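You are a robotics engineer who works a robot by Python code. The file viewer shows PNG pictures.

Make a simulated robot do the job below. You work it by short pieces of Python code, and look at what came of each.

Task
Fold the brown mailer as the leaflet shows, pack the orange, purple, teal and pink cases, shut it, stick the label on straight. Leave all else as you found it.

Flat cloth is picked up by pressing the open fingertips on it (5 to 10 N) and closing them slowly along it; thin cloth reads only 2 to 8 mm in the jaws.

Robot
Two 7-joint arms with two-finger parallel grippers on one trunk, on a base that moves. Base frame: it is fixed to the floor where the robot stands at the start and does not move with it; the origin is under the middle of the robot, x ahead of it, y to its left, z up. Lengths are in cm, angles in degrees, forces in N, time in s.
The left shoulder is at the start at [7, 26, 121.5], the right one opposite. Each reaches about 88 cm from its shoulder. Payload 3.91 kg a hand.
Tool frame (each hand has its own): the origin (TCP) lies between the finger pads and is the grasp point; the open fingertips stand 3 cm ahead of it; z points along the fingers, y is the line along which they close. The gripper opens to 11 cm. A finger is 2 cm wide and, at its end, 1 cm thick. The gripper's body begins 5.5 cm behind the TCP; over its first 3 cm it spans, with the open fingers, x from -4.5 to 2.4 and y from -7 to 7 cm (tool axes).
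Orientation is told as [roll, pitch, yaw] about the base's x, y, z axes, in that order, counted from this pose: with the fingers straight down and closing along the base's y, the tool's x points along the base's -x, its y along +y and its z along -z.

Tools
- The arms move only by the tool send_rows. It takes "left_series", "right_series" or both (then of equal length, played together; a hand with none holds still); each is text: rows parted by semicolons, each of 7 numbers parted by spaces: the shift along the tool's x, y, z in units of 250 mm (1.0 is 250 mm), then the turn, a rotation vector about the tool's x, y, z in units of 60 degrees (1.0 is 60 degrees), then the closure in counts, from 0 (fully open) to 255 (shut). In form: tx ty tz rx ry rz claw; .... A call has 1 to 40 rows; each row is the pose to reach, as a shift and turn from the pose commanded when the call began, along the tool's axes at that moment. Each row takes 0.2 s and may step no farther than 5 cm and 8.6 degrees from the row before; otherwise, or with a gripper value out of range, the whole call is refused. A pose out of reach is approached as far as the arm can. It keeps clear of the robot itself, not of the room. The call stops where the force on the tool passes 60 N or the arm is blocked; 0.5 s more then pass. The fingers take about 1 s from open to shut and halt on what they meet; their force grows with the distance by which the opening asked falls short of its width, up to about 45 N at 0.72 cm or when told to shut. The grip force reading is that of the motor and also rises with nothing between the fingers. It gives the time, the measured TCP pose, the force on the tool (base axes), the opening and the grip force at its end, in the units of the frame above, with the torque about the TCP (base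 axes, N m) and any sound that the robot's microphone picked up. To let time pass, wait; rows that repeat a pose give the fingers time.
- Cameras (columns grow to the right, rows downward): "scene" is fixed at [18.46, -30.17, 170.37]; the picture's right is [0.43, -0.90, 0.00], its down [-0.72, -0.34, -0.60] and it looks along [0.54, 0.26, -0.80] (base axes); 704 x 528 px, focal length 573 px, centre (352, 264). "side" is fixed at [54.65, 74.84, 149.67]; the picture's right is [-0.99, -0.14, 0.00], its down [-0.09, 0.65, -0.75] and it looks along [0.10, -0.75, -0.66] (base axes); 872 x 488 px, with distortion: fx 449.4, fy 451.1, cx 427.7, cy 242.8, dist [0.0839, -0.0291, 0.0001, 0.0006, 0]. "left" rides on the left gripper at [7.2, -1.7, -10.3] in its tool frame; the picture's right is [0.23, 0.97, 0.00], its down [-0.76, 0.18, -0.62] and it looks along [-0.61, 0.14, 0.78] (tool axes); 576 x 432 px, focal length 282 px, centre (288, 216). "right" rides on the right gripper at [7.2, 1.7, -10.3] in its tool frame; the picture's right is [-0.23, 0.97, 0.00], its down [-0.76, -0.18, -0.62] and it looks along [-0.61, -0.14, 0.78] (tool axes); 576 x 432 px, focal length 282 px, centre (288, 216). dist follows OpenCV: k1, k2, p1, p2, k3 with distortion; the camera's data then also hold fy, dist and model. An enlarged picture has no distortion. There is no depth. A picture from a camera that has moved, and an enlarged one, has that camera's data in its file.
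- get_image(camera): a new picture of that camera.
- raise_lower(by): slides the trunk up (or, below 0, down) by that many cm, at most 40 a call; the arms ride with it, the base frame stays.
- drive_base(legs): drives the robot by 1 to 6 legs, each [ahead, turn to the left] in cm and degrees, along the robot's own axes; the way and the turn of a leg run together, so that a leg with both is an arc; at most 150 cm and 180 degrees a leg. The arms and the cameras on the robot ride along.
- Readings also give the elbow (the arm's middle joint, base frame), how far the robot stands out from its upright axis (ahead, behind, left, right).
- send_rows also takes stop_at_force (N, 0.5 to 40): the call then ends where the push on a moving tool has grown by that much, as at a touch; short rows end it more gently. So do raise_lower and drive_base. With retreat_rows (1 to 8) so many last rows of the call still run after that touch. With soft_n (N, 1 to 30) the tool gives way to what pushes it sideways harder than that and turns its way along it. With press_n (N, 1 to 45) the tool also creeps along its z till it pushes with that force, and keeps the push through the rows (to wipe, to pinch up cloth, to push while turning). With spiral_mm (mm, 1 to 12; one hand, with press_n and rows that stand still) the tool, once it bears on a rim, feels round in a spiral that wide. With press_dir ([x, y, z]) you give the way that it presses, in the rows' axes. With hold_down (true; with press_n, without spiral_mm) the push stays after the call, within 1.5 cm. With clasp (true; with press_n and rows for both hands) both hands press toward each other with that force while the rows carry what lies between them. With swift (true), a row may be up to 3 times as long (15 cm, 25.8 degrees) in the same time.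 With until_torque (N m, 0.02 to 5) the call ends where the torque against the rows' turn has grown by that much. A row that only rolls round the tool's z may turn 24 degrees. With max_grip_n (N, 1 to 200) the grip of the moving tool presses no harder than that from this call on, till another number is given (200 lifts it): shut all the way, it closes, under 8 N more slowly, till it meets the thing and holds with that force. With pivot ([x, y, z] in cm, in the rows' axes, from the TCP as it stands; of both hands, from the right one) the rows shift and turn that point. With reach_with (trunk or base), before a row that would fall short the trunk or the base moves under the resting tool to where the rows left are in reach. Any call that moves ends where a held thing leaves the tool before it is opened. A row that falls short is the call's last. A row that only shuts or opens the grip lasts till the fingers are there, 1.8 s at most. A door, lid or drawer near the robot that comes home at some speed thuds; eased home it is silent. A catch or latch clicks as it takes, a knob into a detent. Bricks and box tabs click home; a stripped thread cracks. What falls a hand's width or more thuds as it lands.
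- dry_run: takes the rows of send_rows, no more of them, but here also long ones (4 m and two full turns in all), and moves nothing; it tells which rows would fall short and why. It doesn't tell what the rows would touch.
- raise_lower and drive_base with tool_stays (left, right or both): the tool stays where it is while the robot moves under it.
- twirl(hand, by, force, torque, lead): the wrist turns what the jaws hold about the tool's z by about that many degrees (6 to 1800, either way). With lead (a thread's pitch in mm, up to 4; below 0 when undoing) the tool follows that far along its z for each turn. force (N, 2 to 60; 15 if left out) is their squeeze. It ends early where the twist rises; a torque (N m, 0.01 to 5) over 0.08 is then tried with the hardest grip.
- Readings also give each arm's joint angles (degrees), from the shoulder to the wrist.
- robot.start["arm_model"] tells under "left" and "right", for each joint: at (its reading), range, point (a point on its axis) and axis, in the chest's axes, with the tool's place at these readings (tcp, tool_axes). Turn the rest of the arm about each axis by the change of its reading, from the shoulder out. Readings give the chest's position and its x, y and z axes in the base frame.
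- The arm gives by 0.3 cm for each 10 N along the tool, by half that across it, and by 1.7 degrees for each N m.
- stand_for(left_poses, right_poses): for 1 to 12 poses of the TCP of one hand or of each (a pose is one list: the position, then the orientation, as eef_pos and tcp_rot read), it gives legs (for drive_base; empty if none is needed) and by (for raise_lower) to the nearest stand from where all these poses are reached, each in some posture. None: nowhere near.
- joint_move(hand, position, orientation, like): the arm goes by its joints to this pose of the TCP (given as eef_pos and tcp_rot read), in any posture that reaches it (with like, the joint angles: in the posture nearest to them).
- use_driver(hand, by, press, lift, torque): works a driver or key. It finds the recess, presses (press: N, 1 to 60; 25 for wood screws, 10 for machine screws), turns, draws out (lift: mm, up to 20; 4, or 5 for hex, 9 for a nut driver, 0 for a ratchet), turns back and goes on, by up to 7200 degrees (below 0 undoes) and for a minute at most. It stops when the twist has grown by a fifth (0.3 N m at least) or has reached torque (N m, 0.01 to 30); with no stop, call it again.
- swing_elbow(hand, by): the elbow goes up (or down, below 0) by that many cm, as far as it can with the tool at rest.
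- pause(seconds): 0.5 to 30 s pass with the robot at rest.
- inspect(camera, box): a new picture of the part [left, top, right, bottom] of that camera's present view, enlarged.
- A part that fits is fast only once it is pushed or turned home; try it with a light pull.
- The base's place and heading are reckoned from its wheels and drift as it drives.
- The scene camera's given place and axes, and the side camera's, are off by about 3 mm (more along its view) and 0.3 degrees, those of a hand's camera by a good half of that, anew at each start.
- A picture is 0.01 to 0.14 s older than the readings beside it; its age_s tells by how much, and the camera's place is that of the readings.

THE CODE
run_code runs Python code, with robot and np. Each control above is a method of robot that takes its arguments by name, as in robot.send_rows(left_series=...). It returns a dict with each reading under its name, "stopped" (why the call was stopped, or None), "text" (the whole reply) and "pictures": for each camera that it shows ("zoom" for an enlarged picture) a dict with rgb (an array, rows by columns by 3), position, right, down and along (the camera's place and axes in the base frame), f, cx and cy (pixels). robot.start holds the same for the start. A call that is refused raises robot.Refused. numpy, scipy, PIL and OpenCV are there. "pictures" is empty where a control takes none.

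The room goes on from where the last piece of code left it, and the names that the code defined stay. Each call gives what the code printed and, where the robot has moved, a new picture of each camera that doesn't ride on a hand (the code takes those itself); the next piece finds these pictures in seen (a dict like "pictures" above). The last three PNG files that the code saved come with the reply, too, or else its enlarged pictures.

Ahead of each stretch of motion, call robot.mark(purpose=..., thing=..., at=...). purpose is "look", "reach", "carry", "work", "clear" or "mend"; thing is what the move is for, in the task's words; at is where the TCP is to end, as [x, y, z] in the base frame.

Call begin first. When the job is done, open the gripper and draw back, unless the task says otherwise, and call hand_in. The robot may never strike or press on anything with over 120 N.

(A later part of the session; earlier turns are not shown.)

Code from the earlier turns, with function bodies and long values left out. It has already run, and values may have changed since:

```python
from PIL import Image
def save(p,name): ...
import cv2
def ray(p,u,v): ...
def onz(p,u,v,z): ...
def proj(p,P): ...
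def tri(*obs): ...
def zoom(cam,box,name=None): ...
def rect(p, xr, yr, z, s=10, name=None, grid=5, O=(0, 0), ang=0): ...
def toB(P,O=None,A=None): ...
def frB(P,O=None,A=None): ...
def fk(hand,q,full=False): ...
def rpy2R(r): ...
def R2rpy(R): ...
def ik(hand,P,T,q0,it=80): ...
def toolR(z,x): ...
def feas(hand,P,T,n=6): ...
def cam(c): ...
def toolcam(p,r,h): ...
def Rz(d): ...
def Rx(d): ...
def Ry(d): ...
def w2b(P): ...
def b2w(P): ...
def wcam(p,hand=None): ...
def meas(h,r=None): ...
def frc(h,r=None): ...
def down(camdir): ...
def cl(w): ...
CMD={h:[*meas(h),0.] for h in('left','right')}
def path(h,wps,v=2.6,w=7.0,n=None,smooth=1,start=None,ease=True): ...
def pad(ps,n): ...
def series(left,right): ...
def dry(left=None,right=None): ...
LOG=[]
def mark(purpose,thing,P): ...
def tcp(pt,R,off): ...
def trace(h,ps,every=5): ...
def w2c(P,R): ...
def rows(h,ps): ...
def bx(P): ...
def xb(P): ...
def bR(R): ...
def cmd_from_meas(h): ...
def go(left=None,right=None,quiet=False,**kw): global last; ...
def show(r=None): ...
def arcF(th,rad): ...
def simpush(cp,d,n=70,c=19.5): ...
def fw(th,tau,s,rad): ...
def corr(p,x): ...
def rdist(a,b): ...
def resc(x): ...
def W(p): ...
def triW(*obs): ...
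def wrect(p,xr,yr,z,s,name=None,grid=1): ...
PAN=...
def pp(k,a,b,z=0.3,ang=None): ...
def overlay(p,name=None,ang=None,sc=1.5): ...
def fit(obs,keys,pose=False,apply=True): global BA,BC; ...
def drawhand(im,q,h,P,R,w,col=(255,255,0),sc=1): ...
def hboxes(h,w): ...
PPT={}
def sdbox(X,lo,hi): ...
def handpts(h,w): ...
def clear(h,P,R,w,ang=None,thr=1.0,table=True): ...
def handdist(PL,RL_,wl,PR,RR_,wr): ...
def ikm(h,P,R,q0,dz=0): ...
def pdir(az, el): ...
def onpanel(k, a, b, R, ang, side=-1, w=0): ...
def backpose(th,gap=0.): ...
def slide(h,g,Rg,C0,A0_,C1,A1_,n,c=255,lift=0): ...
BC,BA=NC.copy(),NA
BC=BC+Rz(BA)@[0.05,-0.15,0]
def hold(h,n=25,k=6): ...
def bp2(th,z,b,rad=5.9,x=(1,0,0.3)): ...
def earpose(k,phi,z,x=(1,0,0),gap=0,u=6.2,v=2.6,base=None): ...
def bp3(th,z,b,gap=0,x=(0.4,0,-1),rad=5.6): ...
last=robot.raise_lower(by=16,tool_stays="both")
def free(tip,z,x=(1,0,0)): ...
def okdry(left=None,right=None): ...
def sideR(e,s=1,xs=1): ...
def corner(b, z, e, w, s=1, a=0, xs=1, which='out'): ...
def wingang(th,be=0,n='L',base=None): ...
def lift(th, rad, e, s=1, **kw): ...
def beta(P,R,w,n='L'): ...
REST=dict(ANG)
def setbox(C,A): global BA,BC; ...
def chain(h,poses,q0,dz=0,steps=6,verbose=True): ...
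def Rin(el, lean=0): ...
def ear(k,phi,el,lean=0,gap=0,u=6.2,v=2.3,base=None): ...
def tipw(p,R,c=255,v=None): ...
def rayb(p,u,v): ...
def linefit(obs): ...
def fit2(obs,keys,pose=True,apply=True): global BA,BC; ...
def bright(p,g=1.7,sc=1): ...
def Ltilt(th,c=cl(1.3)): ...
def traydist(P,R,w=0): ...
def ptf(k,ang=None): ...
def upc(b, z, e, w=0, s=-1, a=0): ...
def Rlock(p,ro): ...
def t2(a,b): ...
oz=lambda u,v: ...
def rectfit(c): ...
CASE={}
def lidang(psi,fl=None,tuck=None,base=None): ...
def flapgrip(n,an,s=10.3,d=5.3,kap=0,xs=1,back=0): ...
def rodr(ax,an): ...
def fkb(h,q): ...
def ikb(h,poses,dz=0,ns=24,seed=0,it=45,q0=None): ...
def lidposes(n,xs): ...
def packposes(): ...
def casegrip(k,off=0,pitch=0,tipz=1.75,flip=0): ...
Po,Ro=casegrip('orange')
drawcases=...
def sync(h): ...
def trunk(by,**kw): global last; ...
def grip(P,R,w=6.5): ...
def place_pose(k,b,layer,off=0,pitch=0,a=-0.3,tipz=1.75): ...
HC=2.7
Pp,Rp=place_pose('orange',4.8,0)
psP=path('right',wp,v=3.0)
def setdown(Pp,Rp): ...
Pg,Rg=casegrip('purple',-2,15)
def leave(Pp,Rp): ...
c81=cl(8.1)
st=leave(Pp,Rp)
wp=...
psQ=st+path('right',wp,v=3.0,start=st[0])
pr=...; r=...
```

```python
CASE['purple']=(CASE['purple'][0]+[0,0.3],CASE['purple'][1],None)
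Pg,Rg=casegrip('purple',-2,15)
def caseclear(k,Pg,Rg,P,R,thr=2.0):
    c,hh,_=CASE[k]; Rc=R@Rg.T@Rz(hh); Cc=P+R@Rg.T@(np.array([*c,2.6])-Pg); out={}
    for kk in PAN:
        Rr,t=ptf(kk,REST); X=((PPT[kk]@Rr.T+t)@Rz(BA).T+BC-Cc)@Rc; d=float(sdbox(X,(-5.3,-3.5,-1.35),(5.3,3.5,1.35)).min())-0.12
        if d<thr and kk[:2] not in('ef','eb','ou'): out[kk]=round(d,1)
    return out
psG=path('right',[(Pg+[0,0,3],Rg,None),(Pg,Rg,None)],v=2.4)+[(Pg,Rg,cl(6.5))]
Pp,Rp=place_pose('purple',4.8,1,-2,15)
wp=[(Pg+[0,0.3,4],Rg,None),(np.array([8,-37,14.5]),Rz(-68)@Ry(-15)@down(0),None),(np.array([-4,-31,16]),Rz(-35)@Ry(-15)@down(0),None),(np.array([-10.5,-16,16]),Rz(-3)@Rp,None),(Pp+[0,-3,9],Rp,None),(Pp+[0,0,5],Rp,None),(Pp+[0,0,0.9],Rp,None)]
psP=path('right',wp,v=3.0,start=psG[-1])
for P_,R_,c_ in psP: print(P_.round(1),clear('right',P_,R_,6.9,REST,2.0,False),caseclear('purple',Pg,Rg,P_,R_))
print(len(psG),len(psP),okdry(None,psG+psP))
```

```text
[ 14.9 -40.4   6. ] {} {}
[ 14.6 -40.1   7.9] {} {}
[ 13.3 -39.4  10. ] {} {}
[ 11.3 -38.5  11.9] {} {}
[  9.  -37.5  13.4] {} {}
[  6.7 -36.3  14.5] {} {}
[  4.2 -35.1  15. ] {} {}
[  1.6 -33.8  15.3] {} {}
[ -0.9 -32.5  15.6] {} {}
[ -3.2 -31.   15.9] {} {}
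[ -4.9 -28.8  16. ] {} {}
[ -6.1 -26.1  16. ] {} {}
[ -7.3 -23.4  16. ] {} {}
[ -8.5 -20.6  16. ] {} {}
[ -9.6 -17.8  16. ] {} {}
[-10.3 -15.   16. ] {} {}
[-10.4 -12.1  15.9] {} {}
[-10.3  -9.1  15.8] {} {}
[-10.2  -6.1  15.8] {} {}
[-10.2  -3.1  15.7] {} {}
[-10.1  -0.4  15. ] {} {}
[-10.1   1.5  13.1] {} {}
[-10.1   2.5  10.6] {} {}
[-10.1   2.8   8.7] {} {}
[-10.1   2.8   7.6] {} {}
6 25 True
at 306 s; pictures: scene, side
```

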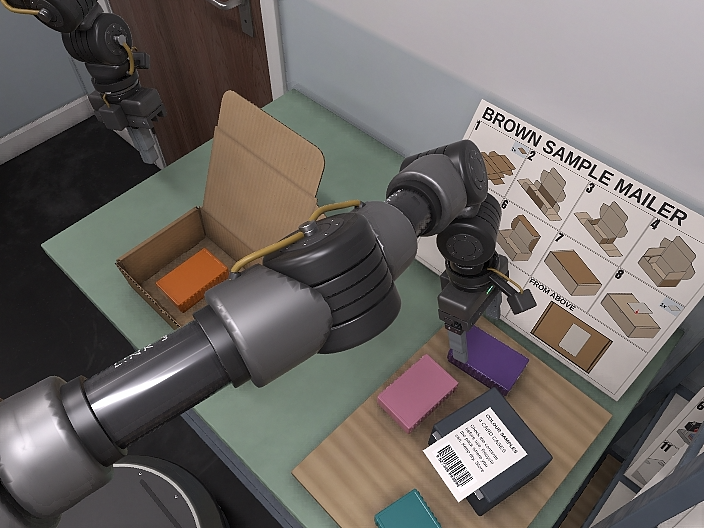

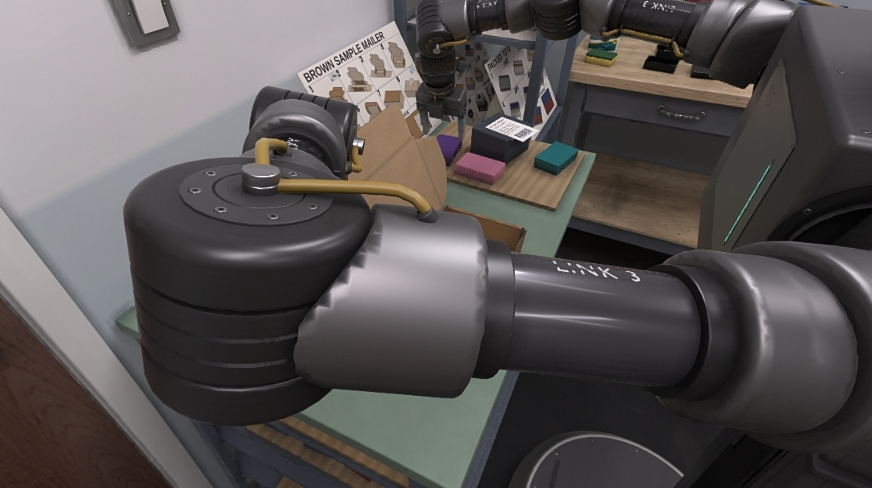

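```python
r=go(None,psG)
wp[0]=(Pg+[0,1.2,5.5],Rg,None)
psP=path('right',wp,v=3.0)
if 6.3<r['right_gripper_width']<7.2 and okdry(None,psP):
    mark('carry','purple case',Pp)
    r=go(None,psP); pr=cam('right'); overlay(pr,'r.png')
```

```text
left box [ 7.33 22.75 16.73] err [-0.1  -0.01 -0.05] rerr [ 0.1 -0.1 -0. ] F [-0.4  0.3 -0.3] T [-0.    0.04  0.  ] w 0.0 gf 31.8 q [105, 34, -109, 100, -68, 16, -1]
right box [ 21.91 -38.52   4.79] err [-0.02 -0.06 -0.12] rerr [ 0.1  0.  -0.3] F [-0.9  0.5 -0.8] T [-0.02 -0.03  0.  ] w 6.94 gf 26.1 q [89, 13, -135, 32, -68, 22, 20]
t 308.3 chest z 125.79 stopped:  []
left box [ 7.37 22.74 16.72] err [-0.07 -0.02 -0.06] rerr [ 0.1 -0.1 -0. ] F [ 0.8 -0.4 -0.3] T [-0.   -0.02  0.01] w 0.0 gf 31.6 q [105, 34, -109, 100, -68, 16, -1]
right box [-3.02  4.93  7.55] err [ 0.06  0.13 -0.01] rerr [ 0.3  0.2 -0.2] F [ 0.6 -0.  -0.1] T [ 0.01  0.03 -0.01] w 6.94 gf 26.0 q [100, -11, -115, 106, -68, -11, 26]
t 313.9 chest z 125.71 stopped:  []
at 314 s; pictures: scene, side, r.png
```

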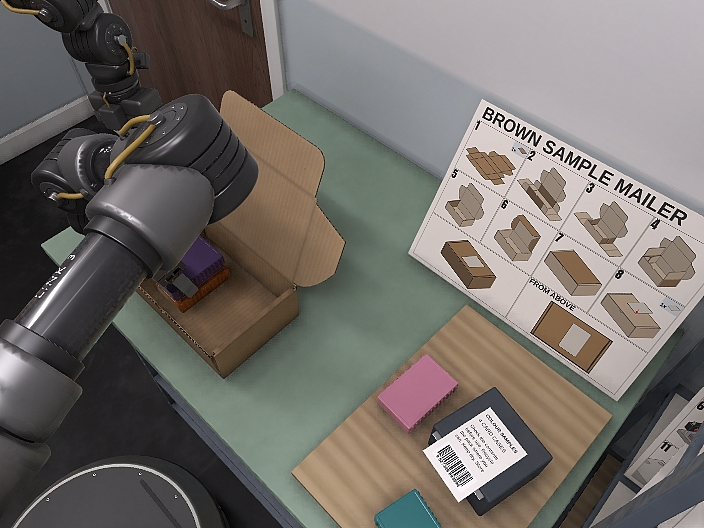

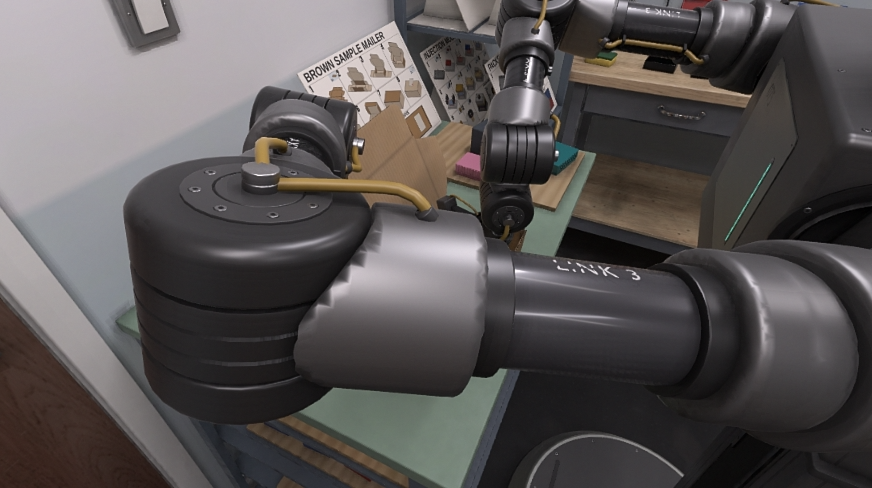

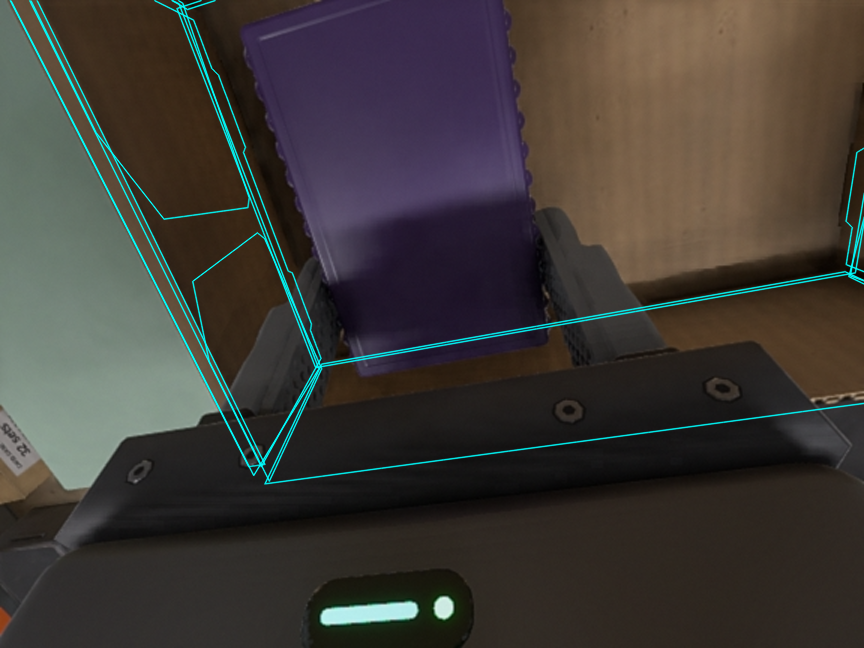

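```python
r=setdown(Pp,Rp)
Pg,Rg=casegrip('teal',3,10)
st=leave(Pp,Rp)
wp=[(Pp+[0,0,4],Rp,c81),(Pp+[0,-4,8],Rp,cl(8.2)),(np.array([-12,-22,16]),Rz(-45)@Ry(-12)@down(0),None),(np.array([-13.5,-45,16]),Rz(-95)@Ry(-10)@down(0),None),(Pg+[-0.2,0.3,8.7],Rg,cl(8.1))]
psQ=st+path('right',wp,v=3.2,start=st[0])
for P_,R_,c_ in psQ[:9]: print(P_.round(1),clear('right',P_,R_,8.3,REST,2.0,False))
if okdry(None,psQ):
    mark('reach','teal case',Pg)
    r=go(None,psQ); pr=cam('right'); drawcases(pr,'r.png')
    LAB=np.array([[6.18,-49.03,8.5],[4.25,-56.4,8.45],[-6.72,-53.43,8.35],[-4.81,-46.06,8.4]])
    im=np.array(Image.open('r.png')); cv2.polylines(im,[np.clip(proj(W(pr),LAB[1:].tolist()+[(LAB[3]+LAB[0])/2])[1:]*1.5,-3e4,3e4).astype(np.int32)],False,(255,0,0),1); Image.fromarray(im).save('r.png')
```

```text
left box [ 7.18 22.83 16.83] err [-0.25  0.07  0.05] rerr [ 0.  -0.1 -0. ] F [-0.  -0.2  0.4] T [ 0.   -0.01  0.  ] w 0.0 gf 31.0 q [105, 34, -109, 100, -68, 16, -1]
right box [-3.01  4.9   6.96] err [0.07 0.1  0.38] rerr [ 0.2 -0.2 -0.2] F [0.2 0.1 7.6] T [-0.09 -0.04 -0.04] w 6.94 gf 26.4 q [99, -11, -116, 105, -68, -12, 26]
t 314.8 chest z 125.8 stopped:  []
[-10.1   2.8   6.7] {'topL': (1.6, 'fin-'), 'inL': (1.6, 'fin-')}
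[-10.1   2.8   7.9] {'topL': (1.6, 'fin-'), 'inL': (1.6, 'fin-')}
[-10.1   2.4   9.9] {}
[-10.1   1.   12.3] {}
[-10.1  -1.3  14.1] {}
[-10.4  -4.2  14.8] {}
[-10.6  -7.4  15.1] {}
[-10.9 -10.5  15.3] {}
[-11.2 -13.7  15.5] {}
left box [ 7.35 22.84 16.82] err [-0.09  0.08  0.04] rerr [ 0.1 -0.1 -0. ] F [ 0.6 -0.9  0. ] T [0.01 0.   0.  ] w 0.0 gf 31.2 q [105, 34, -109, 100, -68, 16, -1]
right box [ -6.35 -52.48  13.67] err [-0.05 -0.11  0.09] rerr [-0.1  0.3 -0.4] F [-0.3  0.3 -0.4] T [-0.01  0.06 -0.04] w 8.12 gf 0.1 q [124, 67, -138, 111, -80, 1, 53]
t 319.9 chest z 125.49 stopped:  []
at 320 s; pictures: scene, side, r.png
```

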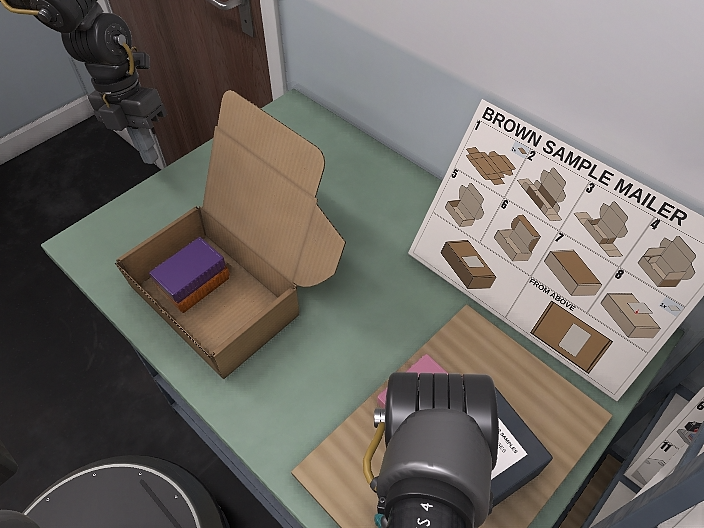

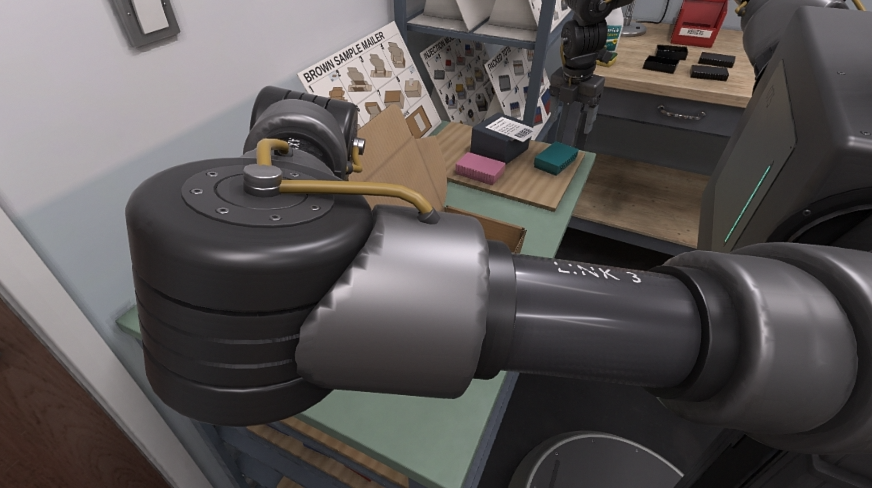

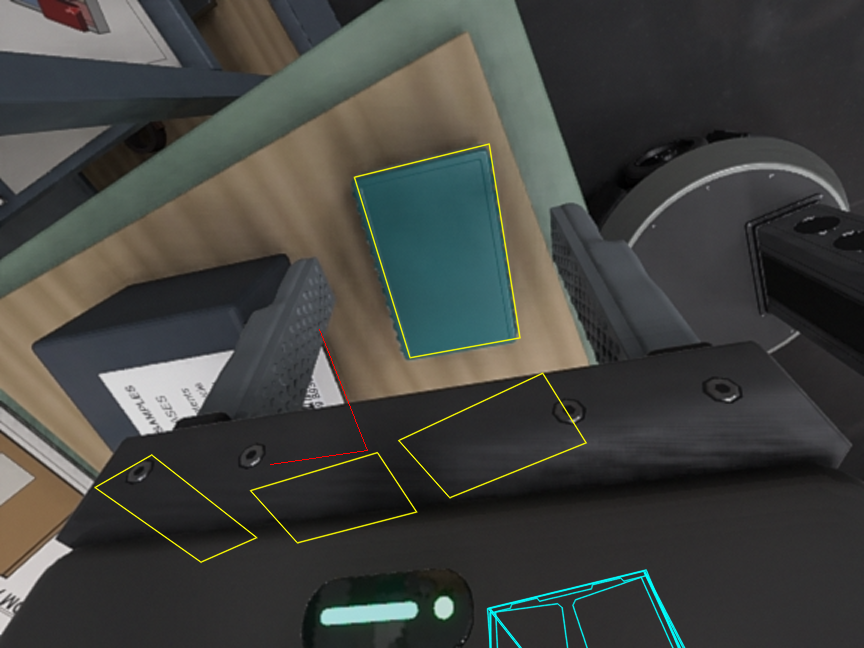

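```python
HC=2.87
LPTS=np.array([LAB[0]+s*(LAB[3]-LAB[0])+t*(LAB[1]-LAB[0]) for s in np.linspace(0,1,30) for t in np.linspace(0,1,20)])
def labdist(P,R,w,h='right'):
    X=(LPTS-P)@R; return min((round(float(sdbox(X,lo,hi).min()),1),nm) for nm,(lo,hi) in hboxes(h,w).items())
psG=path('right',[(Pg+[-0.1,0,4],Rg,None),(Pg,Rg,None)],v=2.2)+[(Pg,Rg,cl(6.5))]
print([labdist(p[0],p[1],8.1) for p in psG])
Pp,Rp=place_pose('teal',-4.8,0,3,10,a=-0.4)
wp=[(Pg+[-0.8,0.2,5.5],Rg,None),(np.array([-14,-48,14.5]),Rz(-88)@Ry(-10)@down(0),None),(np.array([-10,-30,15.5]),Rz(-35)@Ry(-10)@down(0),None),(np.array([-6.5,-16,15.5]),Rz(-3)@Rp,None),(Pp+[-0.3,-2,11],Rp,None),(Pp+[0,0,6.5],Rp,None),(Pp+[0,0,0.9],Rp,None)]
psP=path('right',wp,v=3.2,start=psG[-1])
def labcase(P,R):
    c,hh,_=CASE['teal']; Rc=R@Rg.T@Rz(hh); Cc=P+R@Rg.T@(np.array([*c,2.6])-Pg); return round(float(sdbox((LPTS-Cc)@Rc,(-5.3,-3.5,-1.4),(5.3,3.5,1.4)).min()),1)
for P_,R_,c_ in psP: print(P_.round(1),clear('right',P_,R_,6.9,REST,2.0,False),caseclear('teal',Pg,Rg,P_,R_),labcase(P_,R_),labdist(P_,R_,6.9)[0])
print(len(psG),len(psP),okdry(None,psG+psP))
```

```text
[(2.7, 'tip-'), (2.3, 'tip-'), (1.9, 'fin-'), (1.6, 'fin-'), (1.2, 'mnt-'), (0.9, 'mnt-'), (0.9, 'mnt-')]
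[-13.3 -54.6   6.1] {} {} 4.1 1.7
[-13.6 -54.4   8.1] {} {} 3.1 2.1
[-13.8 -53.3  10.5] {} {} 3.4 2.4
[-13.9 -51.1  12.5] {} {} 3.9 3.3
[-13.9 -48.5  13.9] {} {} 4.4 4.4
[-13.5 -46.   14.5] {} {} 4.8 5.1
[-13.  -43.7  14.7] {} {} 4.9 5.4
[-12.5 -41.3  14.9] {} {} 5.6 6.9
[-12.  -38.9  15. ] {} {} 7.5 9.1
[-11.5 -36.6  15.1] {} {} 9.3 11.3
[-10.9 -34.2  15.3] {} {} 10.5 12.1
[-10.4 -31.8  15.4] {} {} 11.8 13.0
[ -9.8 -29.2  15.5] {} {} 13.6 14.4
[ -9.1 -26.3  15.5] {} {} 16.1 16.5
[ -8.3 -23.2  15.5] {} {} 19.0 19.0
[ -7.6 -20.2  15.5] {} {} 22.1 21.7
[ -6.8 -17.2  15.5] {} {} 25.4 24.7
[ -6.2 -14.1  15.3] {} {} 28.6 27.7
[ -5.6 -11.1  14.9] {} {} 31.6 30.6
[-5.2 -8.7 13.6] {} {} 33.9 32.7
[-5.  -7.4 11.1] {} {} 35.2 33.8
[-4.9 -6.9  8.2] {} {} 35.7 33.9
[-4.9 -6.8  6. ] {} {} 35.9 33.7
[-4.9 -6.8  4.8] {'floor': (1.4, 'tip+')} {'floor': 0.9} 36.0 33.6
7 24 True
at 320 s; pictures: scene, side
```

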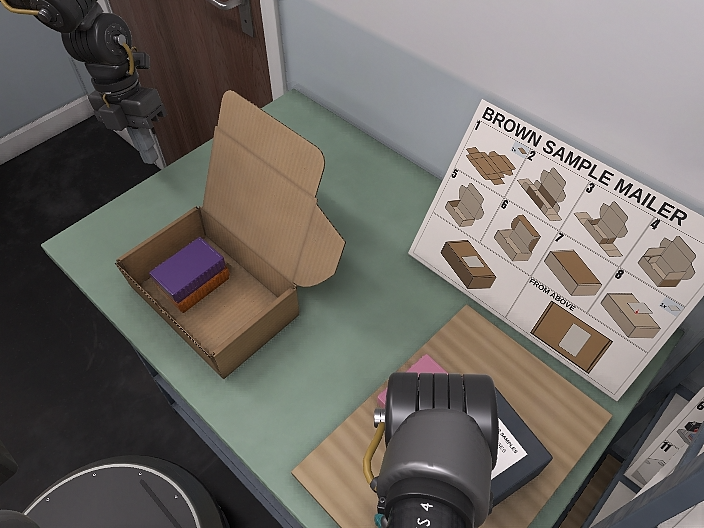

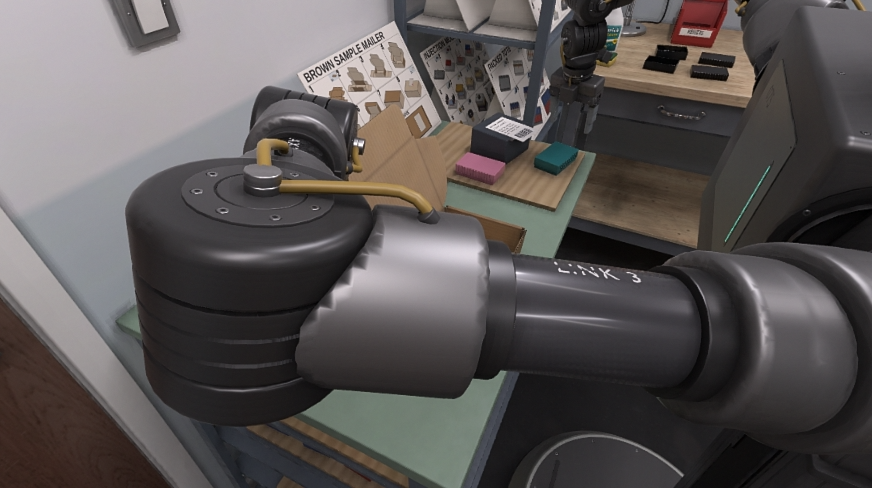

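```python
r=go(None,psG)
if 6.3<r['right_gripper_width']<7.2 and okdry(None,psP):
    mark('carry','teal case',Pp)
    r=go(None,psP); pr=cam('right'); overlay(pr,'r.png')
```

```text
left box [ 7.34 22.82 16.82] err [-0.09  0.05  0.04] rerr [ 0.1 -0.1 -0. ] F [-0.2 -0.2 -0.7] T [ 0.   -0.01  0.01] w 0.0 gf 31.7 q [105, 34, -109, 100, -68, 15, -1]
right box [ -6.19 -52.68   4.83] err [-0.09 -0.01 -0.05] rerr [ 0.1  0.2 -0.1] F [ 0.5 -0.3  0.1] T [ 0.02 -0.   -0.01] w 6.96 gf 19.2 q [105, 67, -131, 105, -70, -8, 50]
t 321.9 chest z 126.06 stopped:  []
left box [ 7.35 22.85 16.81] err [-0.08  0.09  0.03] rerr [ 0.1 -0.1 -0. ] F [1.1 0.4 0.7] T [ 0.02 -0.03  0.03] w 0.0 gf 31.0 q [105, 34, -109, 100, -68, 16, -1]
right box [ 2.24 -4.79  4.75] err [ 0.16  0.01 -0.08] rerr [ 0.2  0.1 -0.1] F [ 0.  -0.4 -1. ] T [ 0.02 -0.    0.  ] w 6.95 gf 26.2 q [95, 6, -117, 104, -64, -11, 7]
t 327.2 chest z 125.5 stopped:  []
at 327 s; pictures: scene, side, r.png
```

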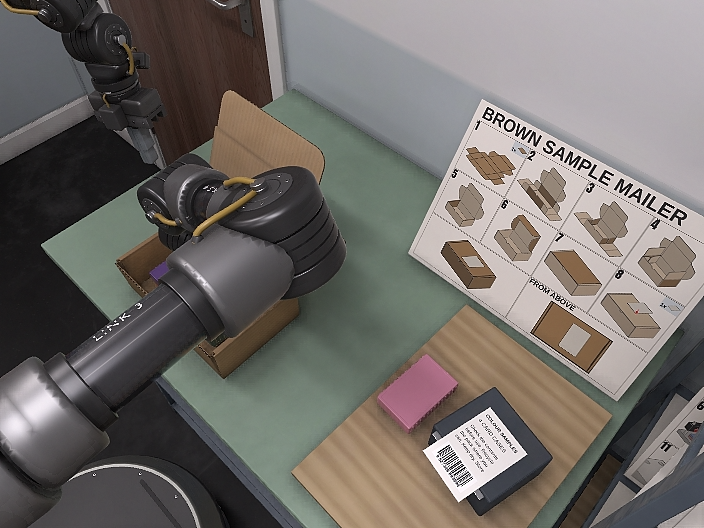

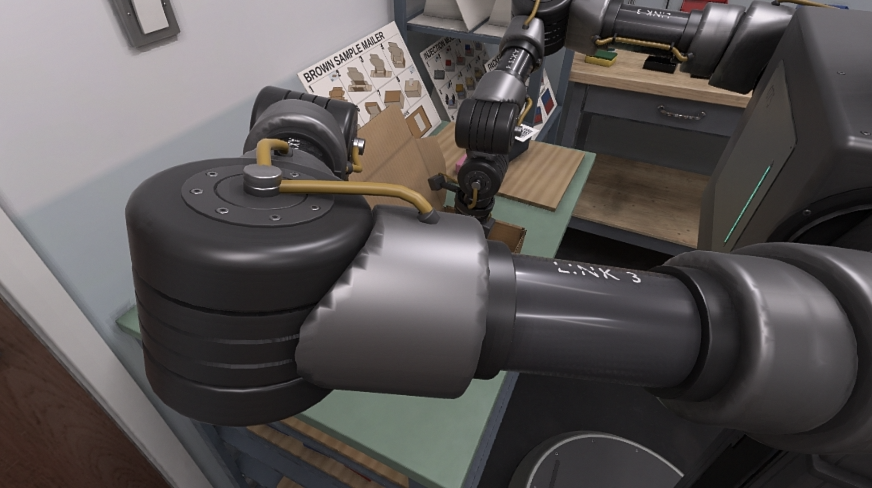

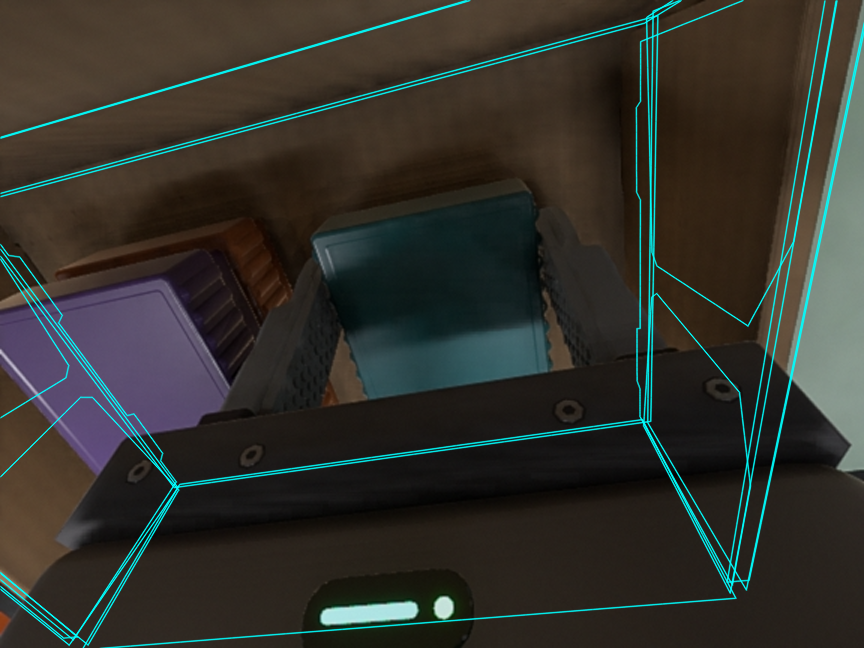

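```python
r=setdown(Pp,Rp)
Pg,Rg=casegrip('pink',0.3,0)
c78=cl(7.9); st=[(Pp+[0,0,0.05],Rp,c78)]
wp=[(Pp+[0,0,6],Rp,c78),(Pp+[-1.5,-4,11],Rp,cl(8.0)),(np.array([-6.5,-22,15.5]),Ry(-6)@down(0),None),(np.array([-1,-35,14.5]),Rg,None),(Pg+[-0.3,0.5,6.5],Rg,cl(8.1))]
psQ=st+path('right',wp,v=3.2,start=st[0])
for P_,R_,c_ in psQ: print(P_.round(1),clear('right',P_,R_,8.0,REST,2.5,False))
if okdry(None,psQ):
    mark('reach','pink case',Pg)
    r=go(None,psQ); pr=cam('right'); drawcases(pr,'r.png')
```

```text
left box [ 7.36 22.84 16.81] err [-0.08  0.08  0.03] rerr [ 0.1 -0.1 -0. ] F [ 0.6 -0.8  0.4] T [-0.03  0.03 -0.01] w 0.0 gf 31.1 q [105, 34, -109, 100, -68, 16, -1]
right box [ 2.16 -4.79  4.02] err [0.08 0.01 0.17] rerr [ 0.2  0.1 -0.1] F [ 1.5 -0.6  2.8] T [-0.06 -0.02  0.04] w 6.95 gf 25.9 q [94, 6, -117, 103, -64, -12, 6]
t 328.0 chest z 125.51 stopped:  []
[-4.9 -6.8  4. ] {'floor': (0.6, 'tip-'), 'lid': (1.7, 'cam'), 'efR': (2.5, 'mnt+'), 'ebR': (2.1, 'mnt+'), 'outR': (2.4, 'mnt+'), 'topR': (1.7, 'mnt+'), 'inR': (1.7, 'mnt+')}
[-4.9 -6.8  5.2] {'floor': (1.7, 'tip+'), 'lid': (2.1, 'cam'), 'ebR': (2.2, 'fin+'), 'outR': (2.4, 'mnt+'), 'topR': (1.8, 'mnt+'), 'inR': (1.8, 'fin+')}
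[-4.9 -6.9  7.3] {'ebR': (2.1, 'fin+'), 'outR': (2.4, 'fin+'), 'topR': (1.7, 'fin+'), 'inR': (1.7, 'fin+')}
[-5.2 -7.5 10.1] {'ebR': (2.0, 'tip+'), 'outR': (2.1, 'fin+'), 'topR': (1.5, 'fin+'), 'inR': (1.5, 'fin+')}
[-5.7 -9.  12.6] {'ebR': (2.1, 'tip+'), 'outR': (1.6, 'tip+'), 'topR': (1.4, 'tip+'), 'inR': (1.4, 'tip+')}
[ -6.3 -11.3  14.4] {}
[ -6.4 -14.1  15.1] {}
[ -6.5 -17.3  15.3] {}
[ -6.3 -20.4  15.4] {}
[ -5.7 -23.5  15.3] {}
[ -4.6 -26.4  15.2] {}
[ -3.4 -29.3  14.9] {}
[ -2.1 -32.2  14.7] {}
[ -0.7 -34.8  14.1] {}
[  1.1 -36.8  12.9] {}
[  2.5 -38.1  11.8] {}
[  3.3 -38.7  11.2] {}
left box [ 7.35 22.82 16.81] err [-0.08  0.06  0.03] rerr [ 0.1 -0.1 -0. ] F [-0.1 -0.   0.5] T [-0.01 -0.03  0.02] w 0.0 gf 31.4 q [105, 34, -109, 100, -68, 16, -1]
right box [ 10.24 -36.81  11.01] err [-0.03 -0.08 -0.24] rerr [ 0.   0.4 -0.1] F [ 0.3 -1.  -0.7] T [0.02 0.01 0.03] w 8.03 gf 0.1 q [105, 40, -124, 86, -67, 14, -41]
t 331.8 chest z 125.5 stopped:  []
at 332 s; pictures: scene, side, r.png
```

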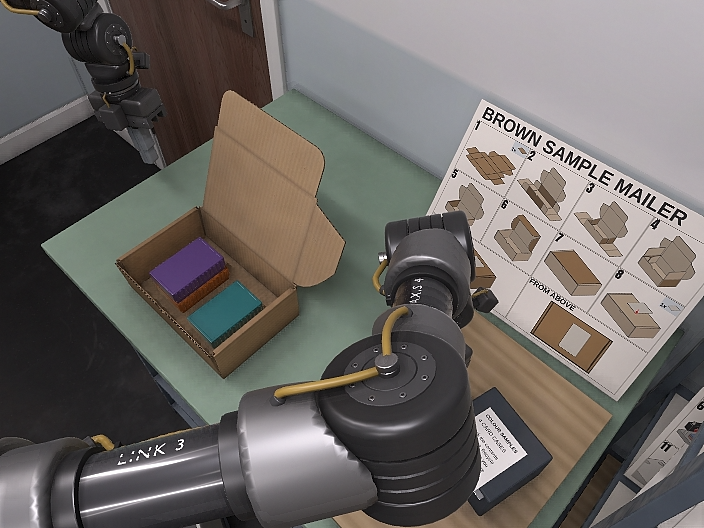

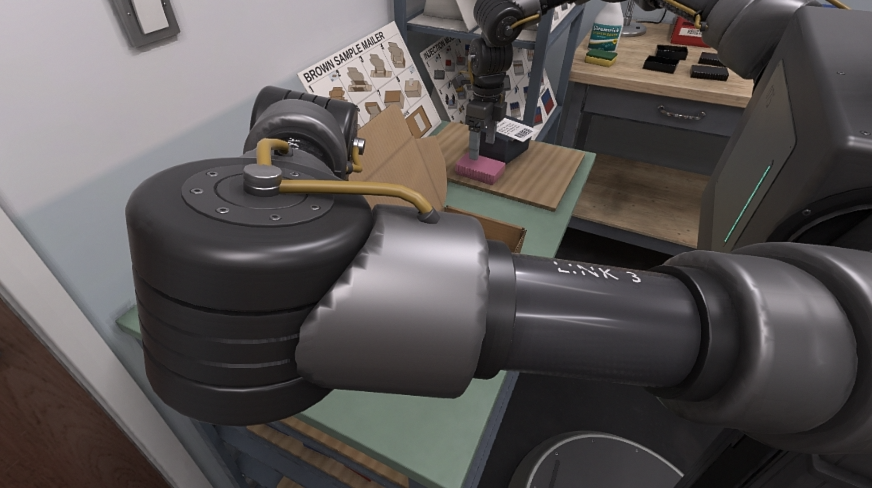

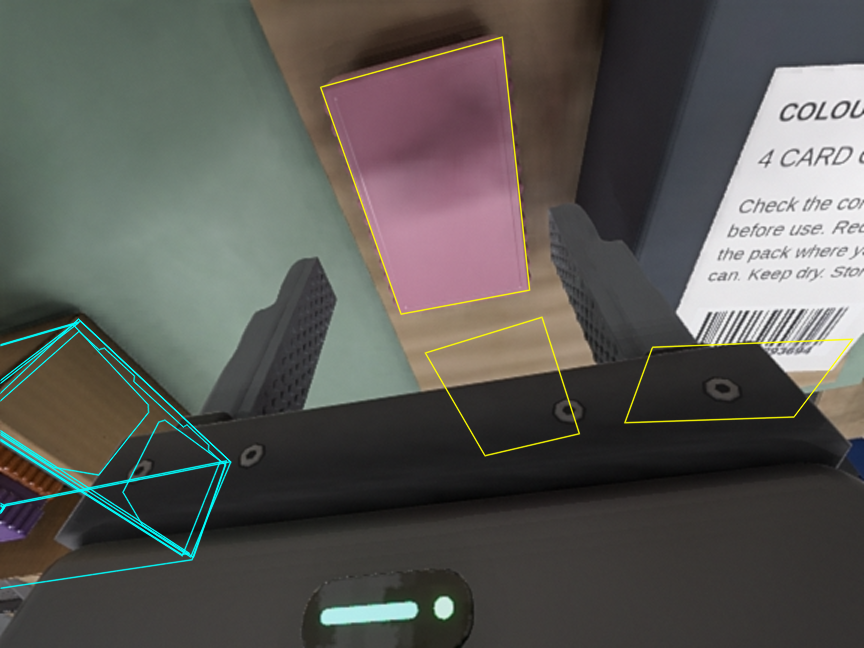

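```python
psG=path('right',[(Pg+[0,0.1,3],Rg,None),(Pg,Rg,None)],v=2.2)+[(Pg,Rg,cl(6.5))]
Pp,Rp=place_pose('pink',-4.8,1,0.3,0,a=-0.35)
wp=[(Pg+[0,0.5,4],Rg,None),(np.array([-2,-34,13]),None,None),(np.array([-7,-24,15.3]),Rp,None),(np.array([-7.3,-14,15.5]),Rp,None),(Pp+[0,-1.5,8],Rp,None),(Pp+[0,0,4.5],Rp,None),(Pp+[0,0,0.9],Rp,None)]
psP=path('right',wp,v=3.0,start=psG[-1])
for P_,R_,c_ in psP: print(P_.round(1),clear('right',P_,R_,6.9,REST,2.5,False),caseclear('pink',Pg,Rg,P_,R_,2.5))
if okdry(None,psG+psP):
    r=go(None,psG)
    if 6.3<r['right_gripper_width']<7.2:
        mark('carry','pink case',Pp)
        r=go(None,psP); pr=cam('right'); overlay(pr,'r.png')
```

```text
[  3.6 -39.1   5.8] {} {}
[  3.3 -38.6   7.6] {} {}
[  2.2 -37.6   9.6] {} {}
[  0.4 -36.   11.2] {} {}
[ -1.4 -34.2  12.5] {} {}
[ -2.9 -32.   13.4] {} {}
[ -4.3 -29.5  14. ] {} {}
[ -5.6 -26.9  14.6] {} {}
[ -6.6 -24.2  15.1] {} {}
[ -7.  -21.4  15.3] {} {}
[ -7.2 -18.5  15.4] {} {}
[ -7.2 -15.5  15.4] {} {}
[ -7.2 -12.6  15.2] {} {}
[-7.1 -9.9 14.6] {} {}
[-7.1 -8.  13. ] {} {}
[-7.  -7.  10.7] {} {}
[-7.  -6.8  8.7] {'topR': (2.3, 'fin+'), 'inR': (2.3, 'fin+')} {}
[-7.  -6.8  7.6] {'topR': (2.3, 'fin+'), 'inR': (2.3, 'fin+')} {}
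left box [ 7.35 22.83 16.82] err [-0.08  0.07  0.04] rerr [ 0.1 -0.1 -0. ] F [-0.3  1.2 -0.5] T [-0.01 -0.03  0.02] w 0.0 gf 31.8 q [105, 34, -109, 100, -68, 16, -1]
right box [ 10.44 -37.33   4.5 ] err [-0.13 -0.1  -0.25] rerr [ 0.   0.3 -0.1] F [ 0.3 -0.1  0.8] T [-0.04  0.01 -0.01] w 6.96 gf 18.4 q [98, 39, -125, 82, -61, 10, -43]
t 333.7 chest z 125.5 stopped:  []
left box [ 7.36 22.84 16.8 ] err [-0.08  0.08  0.02] rerr [ 0.1 -0.1 -0. ] F [-0.5  0.   0.4] T [ 0.02 -0.    0.01] w 0.0 gf 31.5 q [105, 34, -109, 100, -68, 16, -1]
right box [ 0.17 -4.81  7.7 ] err [ 0.22 -0.01  0.13] rerr [ 0.2  0.3 -0.1] F [ 0.9  0.3 -0.4] T [0.01 0.   0.01] w 6.93 gf 26.2 q [98, 7, -114, 103, -66, 3, 5]
t 337.7 chest z 125.84 stopped:  []
at 338 s; pictures: scene, side, r.png
```

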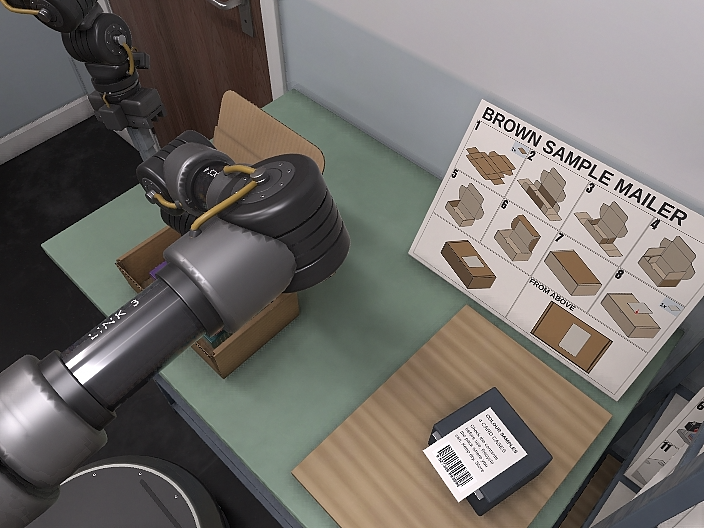

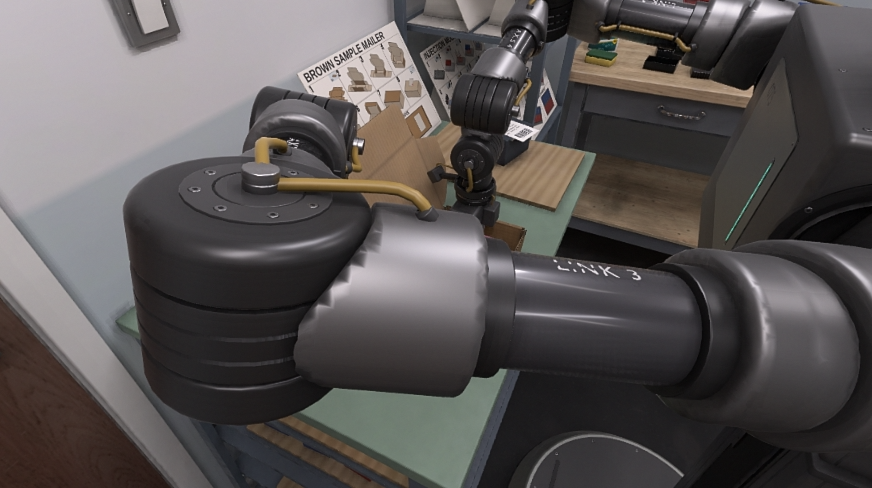

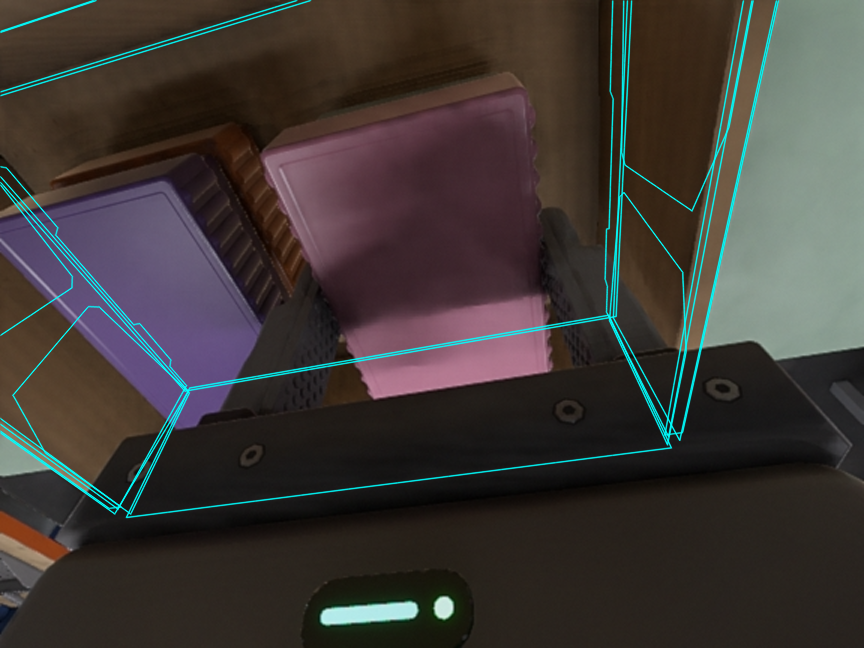

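```python
r=setdown(Pp,Rp)
mark('clear','pink case',Pp+[0,0,13.5])
r=go(None,[(Pp+[0,0,0.05],Rp,cl(7.9))],quiet=True); print(r['right_gripper_width'])
r=trunk(13.5)
pr=cam('right'); pl=cam('left'); overlay(pr,'r.png'); overlay(pl,'l.png')
```

```text
left box [ 7.36 22.84 16.82] err [-0.08  0.08  0.04] rerr [ 0.1 -0.1 -0. ] F [-0.9  0.   0.2] T [ 0.03 -0.   -0.01] w 0.0 gf 31.7 q [105, 34, -109, 100, -68, 16, -1]
right box [-0.05 -4.79  6.66] err [0.   0.01 0.07] rerr [ 0.2  0.2 -0.1] F [-0.1  0.5  2.1] T [-0.    0.04 -0.01] w 6.93 gf 27.2 q [97, 7, -114, 103, -66, 2, 5]
t 338.6 chest z 125.84 stopped:  []
7.94
left box [ 7.46 22.76 30.08] err [ 0.02 -0.   -0.2 ] rerr [ 0.1  0.  -0. ] F [ 0.9 -0.   0.5] T [ 0.    0.   -0.03] w 0.0 gf 31.8 q [105, 34, -109, 100, -68, 16, -1]
right box [ 0.15 -4.68 20.06] err [ 0.2   0.12 -0.16] rerr [ 0.2  0.3 -0.1] F [-0.4  0.1  1.5] T [-0.02  0.02  0.02] w 7.94 gf 0.0 q [97, 7, -114, 103, -65, 2, 5]
t 341.5 chest z 139.11 stopped:  []
at 342 s; pictures: scene, side, r.png, l.png
```

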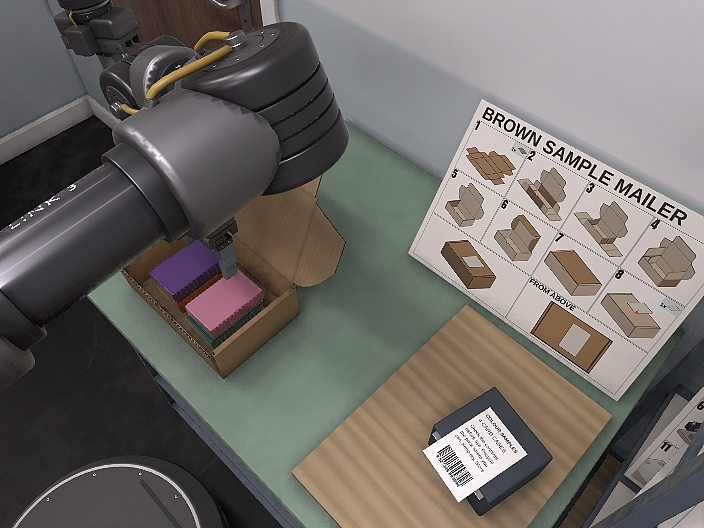

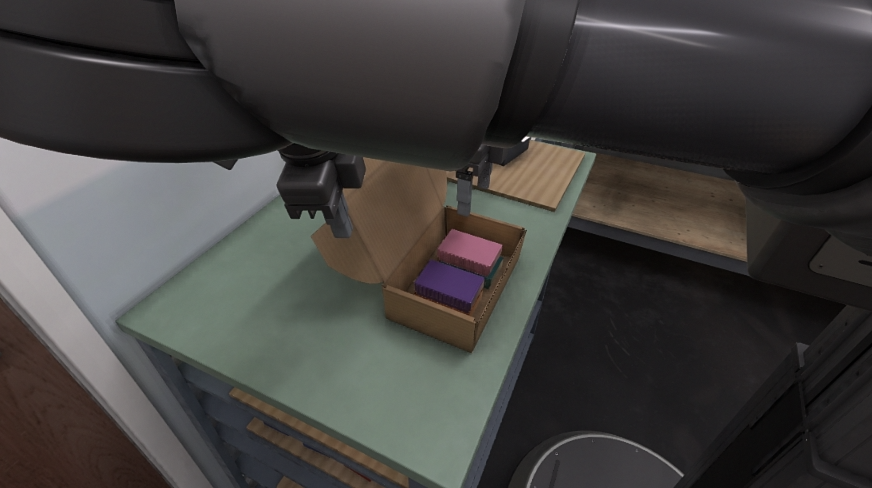

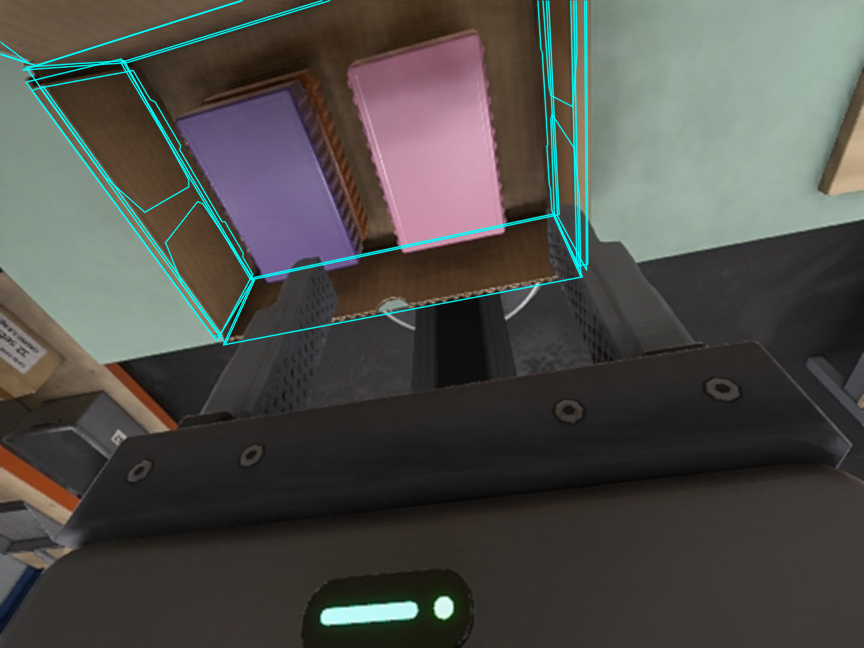

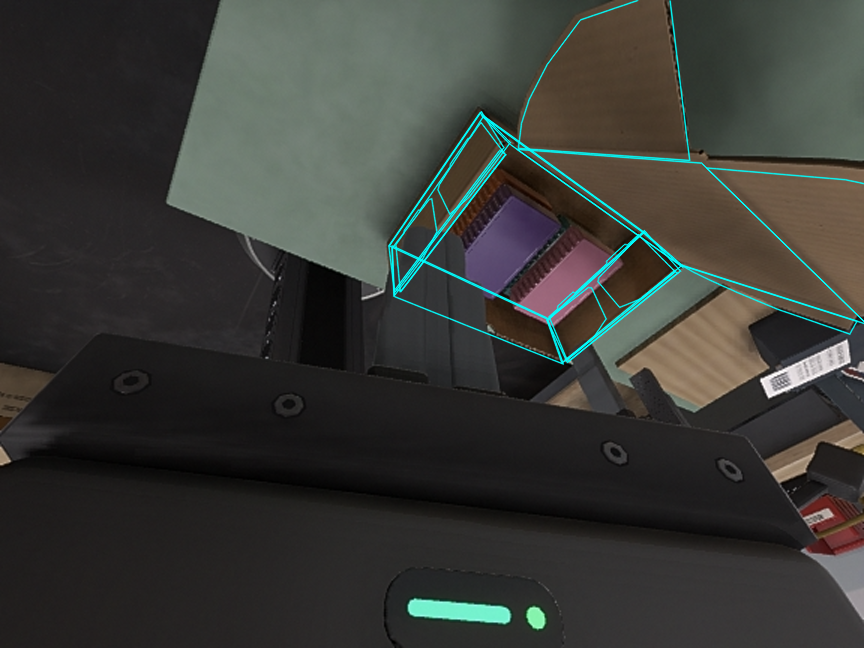

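```python
zs=zoom('scene',[100,170,380,380]); Image.fromarray(cv2.resize(np.asarray(zs['rgb']),None,fx=2,fy=2,interpolation=cv2.INTER_CUBIC)).save('z.png')
zd=zoom('side',[270,190,570,358]); Image.fromarray(cv2.resize(np.asarray(zd['rgb']),None,fx=1.5,fy=1.5,interpolation=cv2.INTER_CUBIC)).save('zd.png')
```

```text
at 342 s; pictures: z.png, zd.png
```

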